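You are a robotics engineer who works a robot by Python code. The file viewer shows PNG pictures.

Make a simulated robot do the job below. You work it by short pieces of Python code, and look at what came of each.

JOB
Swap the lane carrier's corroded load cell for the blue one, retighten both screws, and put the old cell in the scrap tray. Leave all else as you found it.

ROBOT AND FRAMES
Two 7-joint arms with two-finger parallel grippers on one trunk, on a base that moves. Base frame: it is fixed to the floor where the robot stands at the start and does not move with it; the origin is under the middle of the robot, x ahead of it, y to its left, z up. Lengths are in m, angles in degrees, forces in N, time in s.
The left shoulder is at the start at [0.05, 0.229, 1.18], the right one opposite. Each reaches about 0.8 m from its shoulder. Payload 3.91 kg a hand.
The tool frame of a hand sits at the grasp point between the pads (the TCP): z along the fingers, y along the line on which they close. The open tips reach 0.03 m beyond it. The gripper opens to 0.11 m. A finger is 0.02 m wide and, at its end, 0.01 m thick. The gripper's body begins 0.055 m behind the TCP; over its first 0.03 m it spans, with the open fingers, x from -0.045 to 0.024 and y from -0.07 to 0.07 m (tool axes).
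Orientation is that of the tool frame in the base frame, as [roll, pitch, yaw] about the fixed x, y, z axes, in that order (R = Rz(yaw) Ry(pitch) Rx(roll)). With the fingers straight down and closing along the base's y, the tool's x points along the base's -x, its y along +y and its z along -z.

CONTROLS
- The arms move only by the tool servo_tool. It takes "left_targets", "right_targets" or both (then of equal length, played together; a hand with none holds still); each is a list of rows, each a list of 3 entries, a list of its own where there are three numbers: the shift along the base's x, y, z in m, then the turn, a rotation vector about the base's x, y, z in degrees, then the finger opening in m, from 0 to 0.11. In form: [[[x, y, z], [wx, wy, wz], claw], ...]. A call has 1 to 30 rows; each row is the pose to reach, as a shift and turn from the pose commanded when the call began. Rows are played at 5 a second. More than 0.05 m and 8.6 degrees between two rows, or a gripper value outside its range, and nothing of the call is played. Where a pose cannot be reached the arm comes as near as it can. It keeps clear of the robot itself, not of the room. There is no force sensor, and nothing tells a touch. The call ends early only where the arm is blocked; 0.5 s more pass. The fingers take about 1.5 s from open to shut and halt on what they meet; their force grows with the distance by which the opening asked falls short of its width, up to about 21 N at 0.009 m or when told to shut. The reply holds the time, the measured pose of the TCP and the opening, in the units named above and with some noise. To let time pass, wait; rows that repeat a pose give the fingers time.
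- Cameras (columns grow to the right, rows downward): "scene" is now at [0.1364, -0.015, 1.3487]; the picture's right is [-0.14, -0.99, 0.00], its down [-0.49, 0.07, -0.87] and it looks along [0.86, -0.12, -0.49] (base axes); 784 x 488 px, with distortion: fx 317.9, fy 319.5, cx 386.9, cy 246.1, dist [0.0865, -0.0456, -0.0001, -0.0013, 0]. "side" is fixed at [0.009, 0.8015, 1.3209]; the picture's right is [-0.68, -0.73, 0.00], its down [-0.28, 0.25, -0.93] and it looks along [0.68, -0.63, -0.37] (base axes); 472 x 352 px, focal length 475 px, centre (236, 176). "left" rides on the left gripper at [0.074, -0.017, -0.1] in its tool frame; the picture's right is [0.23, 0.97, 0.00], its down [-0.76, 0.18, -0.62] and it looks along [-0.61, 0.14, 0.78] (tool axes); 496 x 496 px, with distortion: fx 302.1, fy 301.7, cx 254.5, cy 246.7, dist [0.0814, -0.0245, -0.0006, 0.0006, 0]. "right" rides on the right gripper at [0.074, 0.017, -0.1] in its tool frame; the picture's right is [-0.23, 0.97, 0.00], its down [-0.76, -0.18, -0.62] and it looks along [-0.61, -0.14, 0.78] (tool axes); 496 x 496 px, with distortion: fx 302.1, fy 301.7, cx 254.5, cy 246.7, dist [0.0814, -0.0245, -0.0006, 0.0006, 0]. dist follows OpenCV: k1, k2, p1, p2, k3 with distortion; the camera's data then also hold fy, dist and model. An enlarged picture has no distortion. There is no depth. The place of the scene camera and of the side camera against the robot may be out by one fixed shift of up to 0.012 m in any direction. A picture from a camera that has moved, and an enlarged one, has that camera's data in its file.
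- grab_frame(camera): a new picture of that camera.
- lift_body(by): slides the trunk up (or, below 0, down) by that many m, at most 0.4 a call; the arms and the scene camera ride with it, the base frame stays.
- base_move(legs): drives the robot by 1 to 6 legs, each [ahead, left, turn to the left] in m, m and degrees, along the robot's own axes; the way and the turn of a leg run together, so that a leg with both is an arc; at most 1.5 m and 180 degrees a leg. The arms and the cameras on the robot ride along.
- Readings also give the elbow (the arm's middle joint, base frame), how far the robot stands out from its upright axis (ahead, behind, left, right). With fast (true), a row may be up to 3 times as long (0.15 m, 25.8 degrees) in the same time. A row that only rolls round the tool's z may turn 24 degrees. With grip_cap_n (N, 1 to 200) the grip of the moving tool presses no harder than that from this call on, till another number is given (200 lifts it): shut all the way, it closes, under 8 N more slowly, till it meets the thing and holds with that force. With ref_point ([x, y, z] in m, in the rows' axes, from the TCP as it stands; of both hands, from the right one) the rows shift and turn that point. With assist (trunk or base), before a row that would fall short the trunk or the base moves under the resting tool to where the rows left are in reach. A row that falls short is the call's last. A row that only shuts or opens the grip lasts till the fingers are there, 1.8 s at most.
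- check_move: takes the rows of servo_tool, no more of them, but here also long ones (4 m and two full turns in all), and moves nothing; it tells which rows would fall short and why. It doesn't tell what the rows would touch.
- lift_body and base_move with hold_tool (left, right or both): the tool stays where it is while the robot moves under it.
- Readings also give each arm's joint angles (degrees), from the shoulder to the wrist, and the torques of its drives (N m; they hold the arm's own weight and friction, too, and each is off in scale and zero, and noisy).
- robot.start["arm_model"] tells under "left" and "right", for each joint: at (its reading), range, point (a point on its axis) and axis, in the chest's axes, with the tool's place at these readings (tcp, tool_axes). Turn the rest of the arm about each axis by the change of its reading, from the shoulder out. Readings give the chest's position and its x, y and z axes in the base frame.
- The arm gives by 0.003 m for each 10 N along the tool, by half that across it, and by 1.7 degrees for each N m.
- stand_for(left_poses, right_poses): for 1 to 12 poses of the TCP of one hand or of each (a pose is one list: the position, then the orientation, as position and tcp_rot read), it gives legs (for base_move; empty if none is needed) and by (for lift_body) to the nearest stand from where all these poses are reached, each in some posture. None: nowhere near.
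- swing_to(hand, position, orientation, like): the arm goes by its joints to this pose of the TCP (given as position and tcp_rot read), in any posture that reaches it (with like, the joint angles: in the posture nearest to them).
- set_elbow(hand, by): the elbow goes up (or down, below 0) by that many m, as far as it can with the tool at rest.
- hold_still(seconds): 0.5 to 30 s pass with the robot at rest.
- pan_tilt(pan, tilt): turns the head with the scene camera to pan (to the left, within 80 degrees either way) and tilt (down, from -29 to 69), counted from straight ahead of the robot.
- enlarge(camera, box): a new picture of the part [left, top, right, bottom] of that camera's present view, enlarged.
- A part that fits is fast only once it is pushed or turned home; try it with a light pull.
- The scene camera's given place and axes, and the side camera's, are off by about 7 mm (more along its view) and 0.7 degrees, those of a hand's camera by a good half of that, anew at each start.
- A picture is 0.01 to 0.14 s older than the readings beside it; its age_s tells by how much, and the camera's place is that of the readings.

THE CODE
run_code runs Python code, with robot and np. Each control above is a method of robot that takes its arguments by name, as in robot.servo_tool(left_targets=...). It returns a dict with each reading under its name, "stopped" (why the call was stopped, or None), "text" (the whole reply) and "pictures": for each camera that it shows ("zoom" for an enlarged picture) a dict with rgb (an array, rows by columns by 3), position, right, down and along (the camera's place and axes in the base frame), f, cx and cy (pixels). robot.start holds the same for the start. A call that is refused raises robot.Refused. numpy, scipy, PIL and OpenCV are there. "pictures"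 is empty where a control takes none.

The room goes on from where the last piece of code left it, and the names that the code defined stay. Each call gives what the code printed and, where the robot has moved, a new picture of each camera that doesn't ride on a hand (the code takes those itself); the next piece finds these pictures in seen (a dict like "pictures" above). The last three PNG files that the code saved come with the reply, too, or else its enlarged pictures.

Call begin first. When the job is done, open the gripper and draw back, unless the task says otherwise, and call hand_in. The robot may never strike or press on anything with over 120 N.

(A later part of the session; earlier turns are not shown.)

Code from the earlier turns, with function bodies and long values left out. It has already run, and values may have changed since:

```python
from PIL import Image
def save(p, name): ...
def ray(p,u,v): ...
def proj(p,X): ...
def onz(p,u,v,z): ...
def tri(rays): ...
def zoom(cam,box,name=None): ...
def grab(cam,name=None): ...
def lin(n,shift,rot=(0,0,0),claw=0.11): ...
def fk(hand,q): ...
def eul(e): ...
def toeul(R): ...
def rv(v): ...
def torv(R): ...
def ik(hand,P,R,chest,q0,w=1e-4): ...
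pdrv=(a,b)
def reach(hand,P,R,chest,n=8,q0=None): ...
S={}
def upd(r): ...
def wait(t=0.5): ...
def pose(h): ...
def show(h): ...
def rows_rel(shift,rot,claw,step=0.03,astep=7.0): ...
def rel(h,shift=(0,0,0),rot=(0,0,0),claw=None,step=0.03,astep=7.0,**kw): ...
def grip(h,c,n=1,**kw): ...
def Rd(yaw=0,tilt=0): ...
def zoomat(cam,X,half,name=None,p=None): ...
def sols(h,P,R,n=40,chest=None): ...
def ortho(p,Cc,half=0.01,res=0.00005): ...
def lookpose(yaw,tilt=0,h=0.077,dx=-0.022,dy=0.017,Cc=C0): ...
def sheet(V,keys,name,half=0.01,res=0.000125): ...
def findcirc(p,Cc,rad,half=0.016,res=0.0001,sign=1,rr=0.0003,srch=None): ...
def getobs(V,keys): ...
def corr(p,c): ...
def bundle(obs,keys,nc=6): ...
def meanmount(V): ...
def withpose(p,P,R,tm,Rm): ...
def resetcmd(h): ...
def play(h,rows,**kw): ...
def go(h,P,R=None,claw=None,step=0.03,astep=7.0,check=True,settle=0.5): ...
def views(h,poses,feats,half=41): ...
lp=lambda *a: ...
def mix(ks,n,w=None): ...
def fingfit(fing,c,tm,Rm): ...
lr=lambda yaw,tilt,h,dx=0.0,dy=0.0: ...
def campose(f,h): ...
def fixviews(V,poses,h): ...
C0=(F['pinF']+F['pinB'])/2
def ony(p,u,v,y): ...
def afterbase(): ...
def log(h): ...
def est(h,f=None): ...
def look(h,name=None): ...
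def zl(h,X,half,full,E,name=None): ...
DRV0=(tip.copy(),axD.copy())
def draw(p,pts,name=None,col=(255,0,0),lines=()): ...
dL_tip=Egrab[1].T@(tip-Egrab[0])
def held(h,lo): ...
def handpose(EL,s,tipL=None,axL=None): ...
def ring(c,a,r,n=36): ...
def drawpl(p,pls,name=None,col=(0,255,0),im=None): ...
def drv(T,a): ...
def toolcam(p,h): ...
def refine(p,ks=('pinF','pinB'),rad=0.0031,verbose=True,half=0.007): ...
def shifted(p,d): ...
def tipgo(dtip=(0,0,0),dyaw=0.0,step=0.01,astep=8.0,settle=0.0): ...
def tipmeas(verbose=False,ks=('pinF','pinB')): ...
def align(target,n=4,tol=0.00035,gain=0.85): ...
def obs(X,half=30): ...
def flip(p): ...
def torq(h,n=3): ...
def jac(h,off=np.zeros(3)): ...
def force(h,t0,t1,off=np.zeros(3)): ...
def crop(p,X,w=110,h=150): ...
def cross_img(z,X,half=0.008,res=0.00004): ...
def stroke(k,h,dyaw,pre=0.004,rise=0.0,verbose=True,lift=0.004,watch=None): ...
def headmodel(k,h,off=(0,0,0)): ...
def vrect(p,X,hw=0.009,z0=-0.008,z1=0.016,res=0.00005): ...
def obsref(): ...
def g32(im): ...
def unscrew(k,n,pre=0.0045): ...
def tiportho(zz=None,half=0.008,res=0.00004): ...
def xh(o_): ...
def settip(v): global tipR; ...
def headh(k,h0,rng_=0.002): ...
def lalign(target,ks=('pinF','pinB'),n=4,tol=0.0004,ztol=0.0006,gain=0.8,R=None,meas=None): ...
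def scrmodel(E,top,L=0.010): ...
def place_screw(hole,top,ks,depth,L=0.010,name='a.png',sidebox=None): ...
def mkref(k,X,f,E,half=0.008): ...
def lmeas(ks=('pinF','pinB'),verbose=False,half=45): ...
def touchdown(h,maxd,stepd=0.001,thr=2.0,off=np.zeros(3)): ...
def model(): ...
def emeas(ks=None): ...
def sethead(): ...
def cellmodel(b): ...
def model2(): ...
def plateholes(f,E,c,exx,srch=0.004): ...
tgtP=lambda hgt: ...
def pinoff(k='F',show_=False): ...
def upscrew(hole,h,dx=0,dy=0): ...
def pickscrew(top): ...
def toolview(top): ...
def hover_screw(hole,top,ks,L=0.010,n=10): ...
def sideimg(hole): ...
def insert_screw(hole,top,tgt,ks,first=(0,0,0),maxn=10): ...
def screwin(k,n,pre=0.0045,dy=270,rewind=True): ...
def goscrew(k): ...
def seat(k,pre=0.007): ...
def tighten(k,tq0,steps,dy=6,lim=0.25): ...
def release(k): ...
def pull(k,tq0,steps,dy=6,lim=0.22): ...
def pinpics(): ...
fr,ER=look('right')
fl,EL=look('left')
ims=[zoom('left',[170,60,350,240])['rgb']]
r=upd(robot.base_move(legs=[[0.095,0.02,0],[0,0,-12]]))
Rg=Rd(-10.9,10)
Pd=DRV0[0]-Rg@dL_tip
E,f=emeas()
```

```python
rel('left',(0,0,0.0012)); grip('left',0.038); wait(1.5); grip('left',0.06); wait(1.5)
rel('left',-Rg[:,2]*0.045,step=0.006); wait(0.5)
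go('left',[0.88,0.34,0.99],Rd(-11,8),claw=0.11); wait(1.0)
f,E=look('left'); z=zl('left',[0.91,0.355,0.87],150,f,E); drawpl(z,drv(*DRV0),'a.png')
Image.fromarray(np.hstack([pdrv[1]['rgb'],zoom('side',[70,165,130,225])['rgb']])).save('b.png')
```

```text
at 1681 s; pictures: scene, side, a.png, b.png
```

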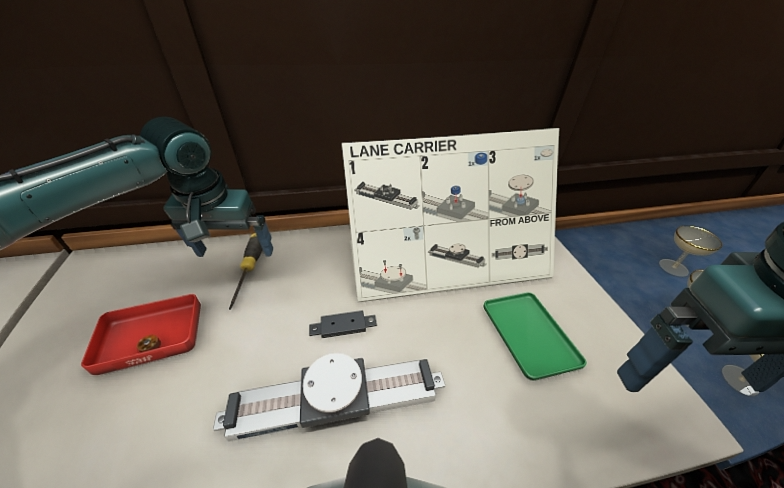

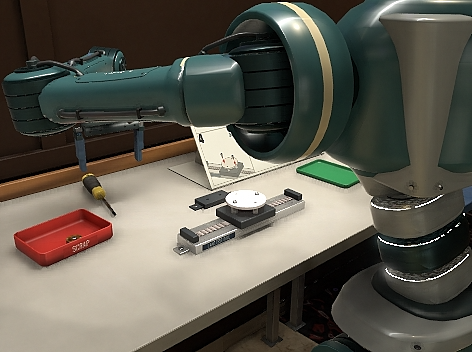

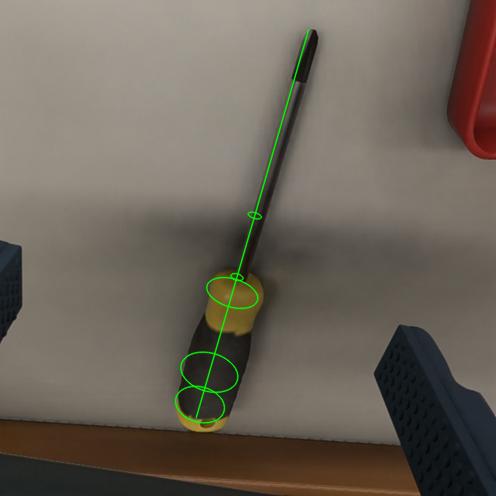

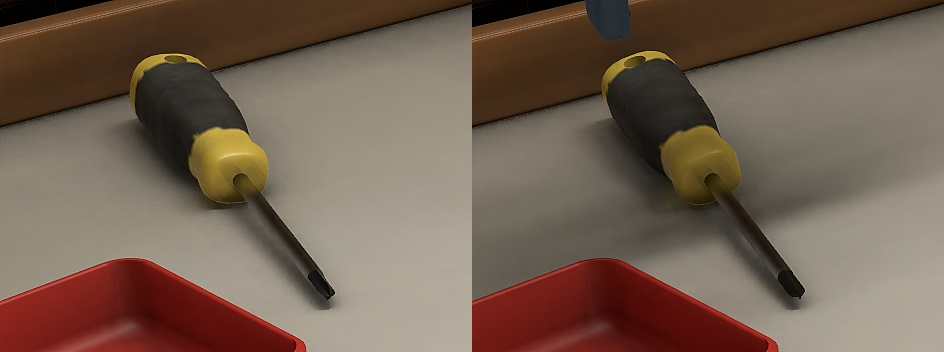

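```python
go('left',[0.72,0.33,1.03],Rd(-30,8))
P_,R_=lookpose(-60,25,0.075,0.0,0.0,Cc=C0); go('left',P_,R_,settle=0.8)
f,E=look('left'); z=zl('left',C0-[0,0,0.008],80,f,E,'a.png')
go('left',[0.60,0.36,1.07],Rd(-12,0))
r=upd(robot.base_move(legs=[[0,0,11.9],[-0.26,0,0]])); afterbase(); sethead()
wait(5); print(S['text'])
zoom('side',[165,165,315,275],'b.png')
Image.fromarray(np.hstack([pdrv[1]['rgb'],zoom('side',[70,165,130,225])['rgb'],zoom('side',[10,190,120,272])['rgb']])).save('c.png')
```

```text
Traceback (most recent call last):
  File "code121", line 5, in <module>
    go('left',[0.60,0.36,1.07],Rd(-12,0))
    ~~^^^^^^^^^^^^^^^^^^^^^^^^^^^^^^^^^^^
  File "code21", line 18, in go
    if 'every row is in reach' not in t: raise RuntimeError(t)
                                         ^^^^^^^^^^^^^^^^^^^^^
RuntimeError: left hand would fall short: row 1, 2, 3 (row 1: joint 4 at its end (1 is at the shoulder); short by 0.022 m and 7.0 degrees; another posture of the arm reaches the last pose; with assist the robot looks for a place from which the rows are in reach)
at 1685 s; pictures: scene, side, a.png
```

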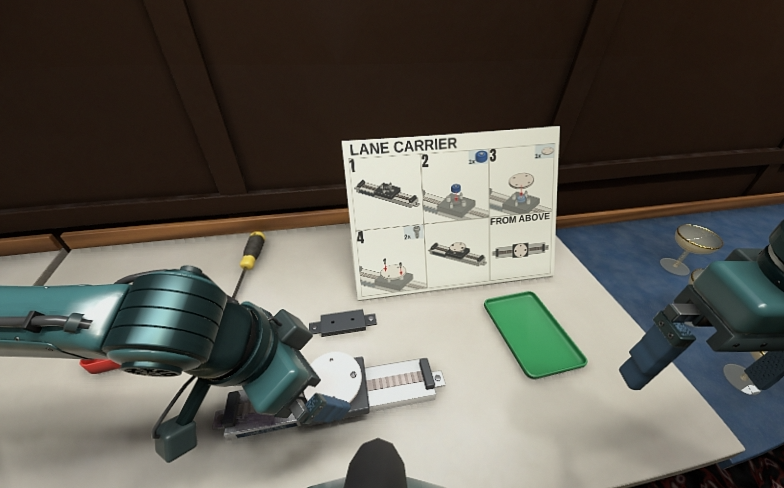

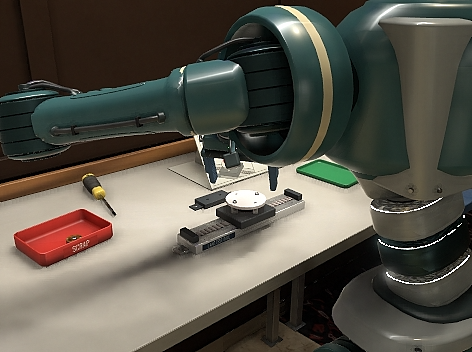

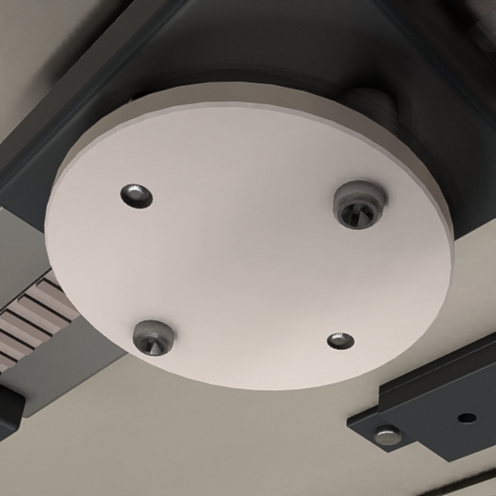

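```python
go('left',[0.68,0.30,1.06],Rd(-30,5))
r=upd(robot.base_move(legs=[[-0.08,0,0],[0,0,11.9],[-0.19,0,0]])); afterbase(); sethead()
wait(5); print(S['text'])
zoom('side',[165,165,315,275],'b.png')
Image.fromarray(np.hstack([pdrv[1]['rgb'],zoom('side',[70,165,130,225])['rgb'],zoom('side',[10,190,120,272])['rgb']])).save('c.png')
```

```text
time: 1696.5
left_position: [0.3792, 0.3985, 1.0595]
left_tcp_rot: [-179.8, 5.1, 161.9]
left_finger_gap: 0.1102
left_joint angles: [85.7, 55.3, -76.7, 126.4, 90.0, -96.2, 52.7]
left_joint torques: [9.5, 0.09, 6.04, -0.4, -0.15, 0.04, -0.03]
left_elbow: [0.252, 0.6787, 1.1989]
right_position: [0.2742, -0.0851, 1.1027]
right_tcp_rot: [180.0, 0.0, 179.7]
right_finger_gap: 0.11
right_joint angles: [69.4, 80.3, -46.6, 141.1, -73.7, 107.0, -117.9]
right_joint torques: [6.79, 3.97, 4.69, -0.92, 0.03, -0.07, -0.04]
right_elbow: [0.1241, -0.3268, 1.2003]
trunk travel left (down, up): [-0.429, 0.074]
robot x, y, heading: [0.0051, 0.208, 0.0]
stands out: [0.415, 0.295, 0.536, 0.597]
chest position: [0.0066, 0.2043, 1.2094]
chest axes: [[1.0, -0.0017, 0.0], [0.0017, 1.0, 0.0], [0.0, 0.0, 1.0]]
head pan, tilt: [-0.1, 42.0]
at 1696 s; pictures: scene, side, b.png, c.png
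```

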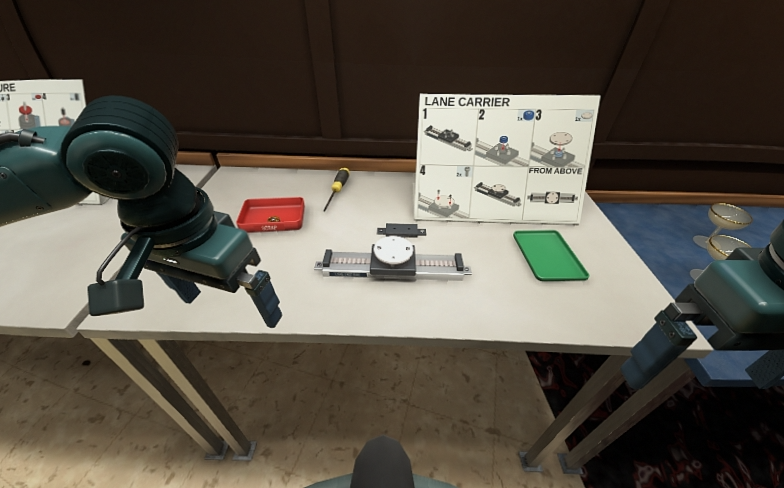

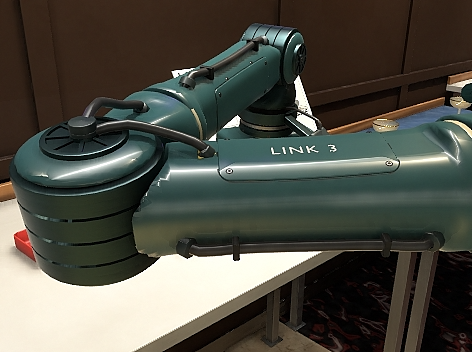

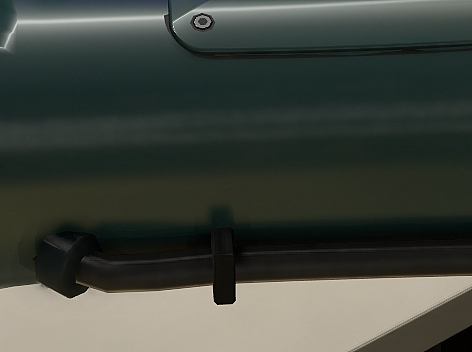

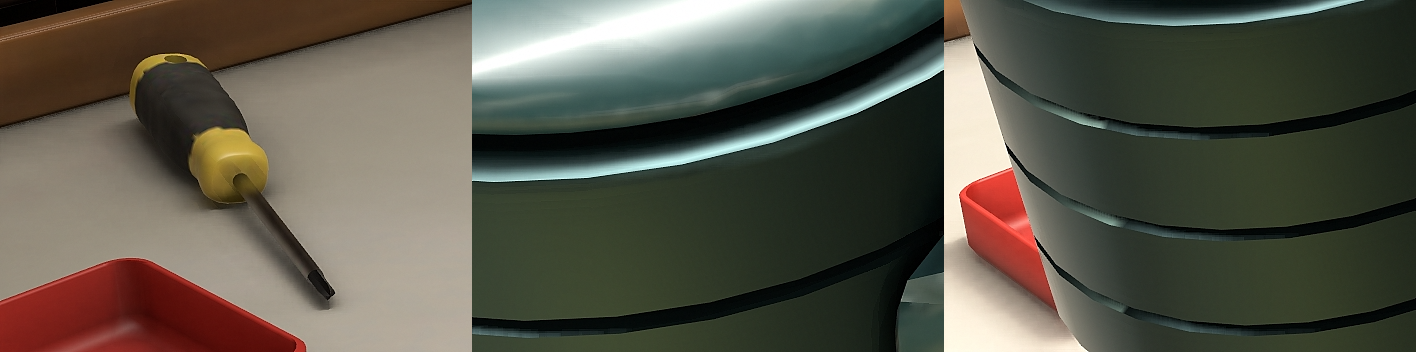

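```python
r=upd(robot.base_move(legs=[[0,-0.2,0]])); afterbase()
go('left',[0.33,0.27,1.07],Rd(0))
upd(robot.set_elbow(hand='left',by=0.1))
zoom('side',[165,165,315,275],'a.png')
Image.fromarray(np.hstack([pdrv[1]['rgb'],zoom('side',[70,165,130,225])['rgb'],zoom('side',[10,190,120,272])['rgb']])).save('b.png')
ps_=grab('scene'); u,v=proj(ps_,C0)[0]; zoom('scene',[u-50,v-32,u+50,v+32],'c.png');
```

```text
at 1703 s; pictures: scene, side, a.png, b.png, c.png
```

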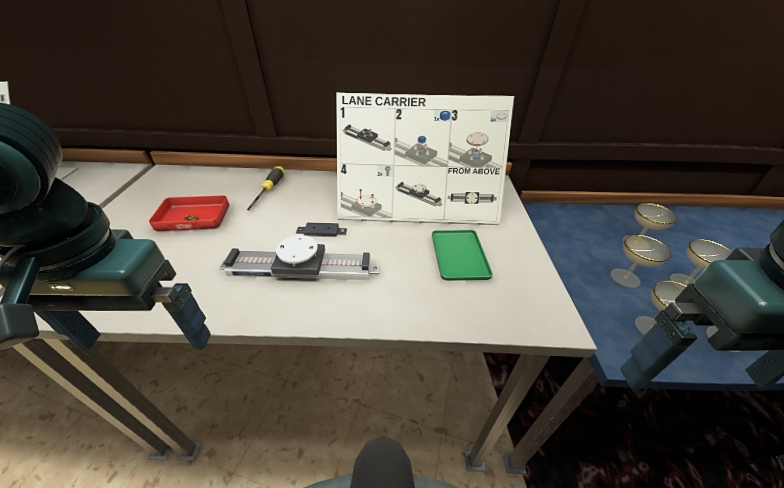

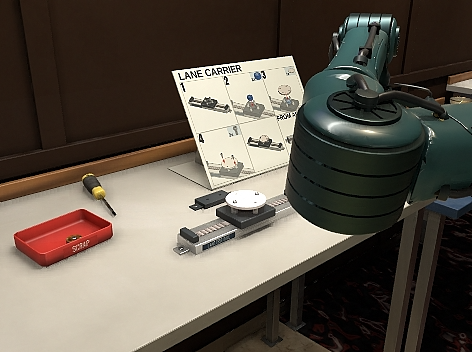

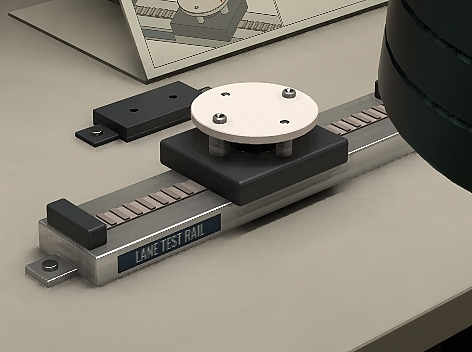

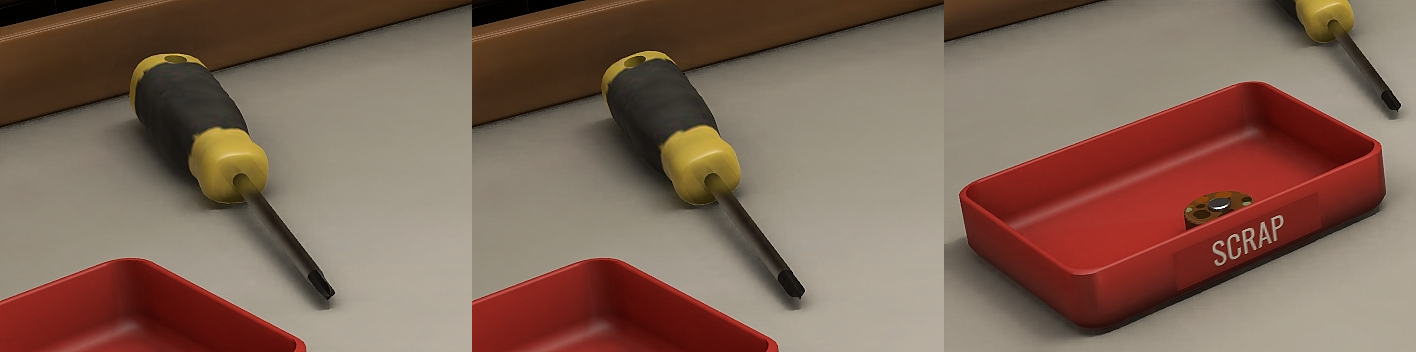

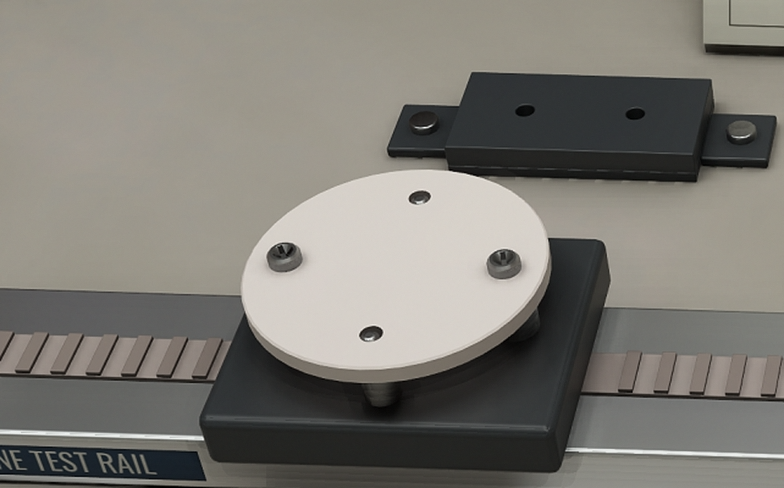

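Request:
hand_in()

```text
Handed in.
```

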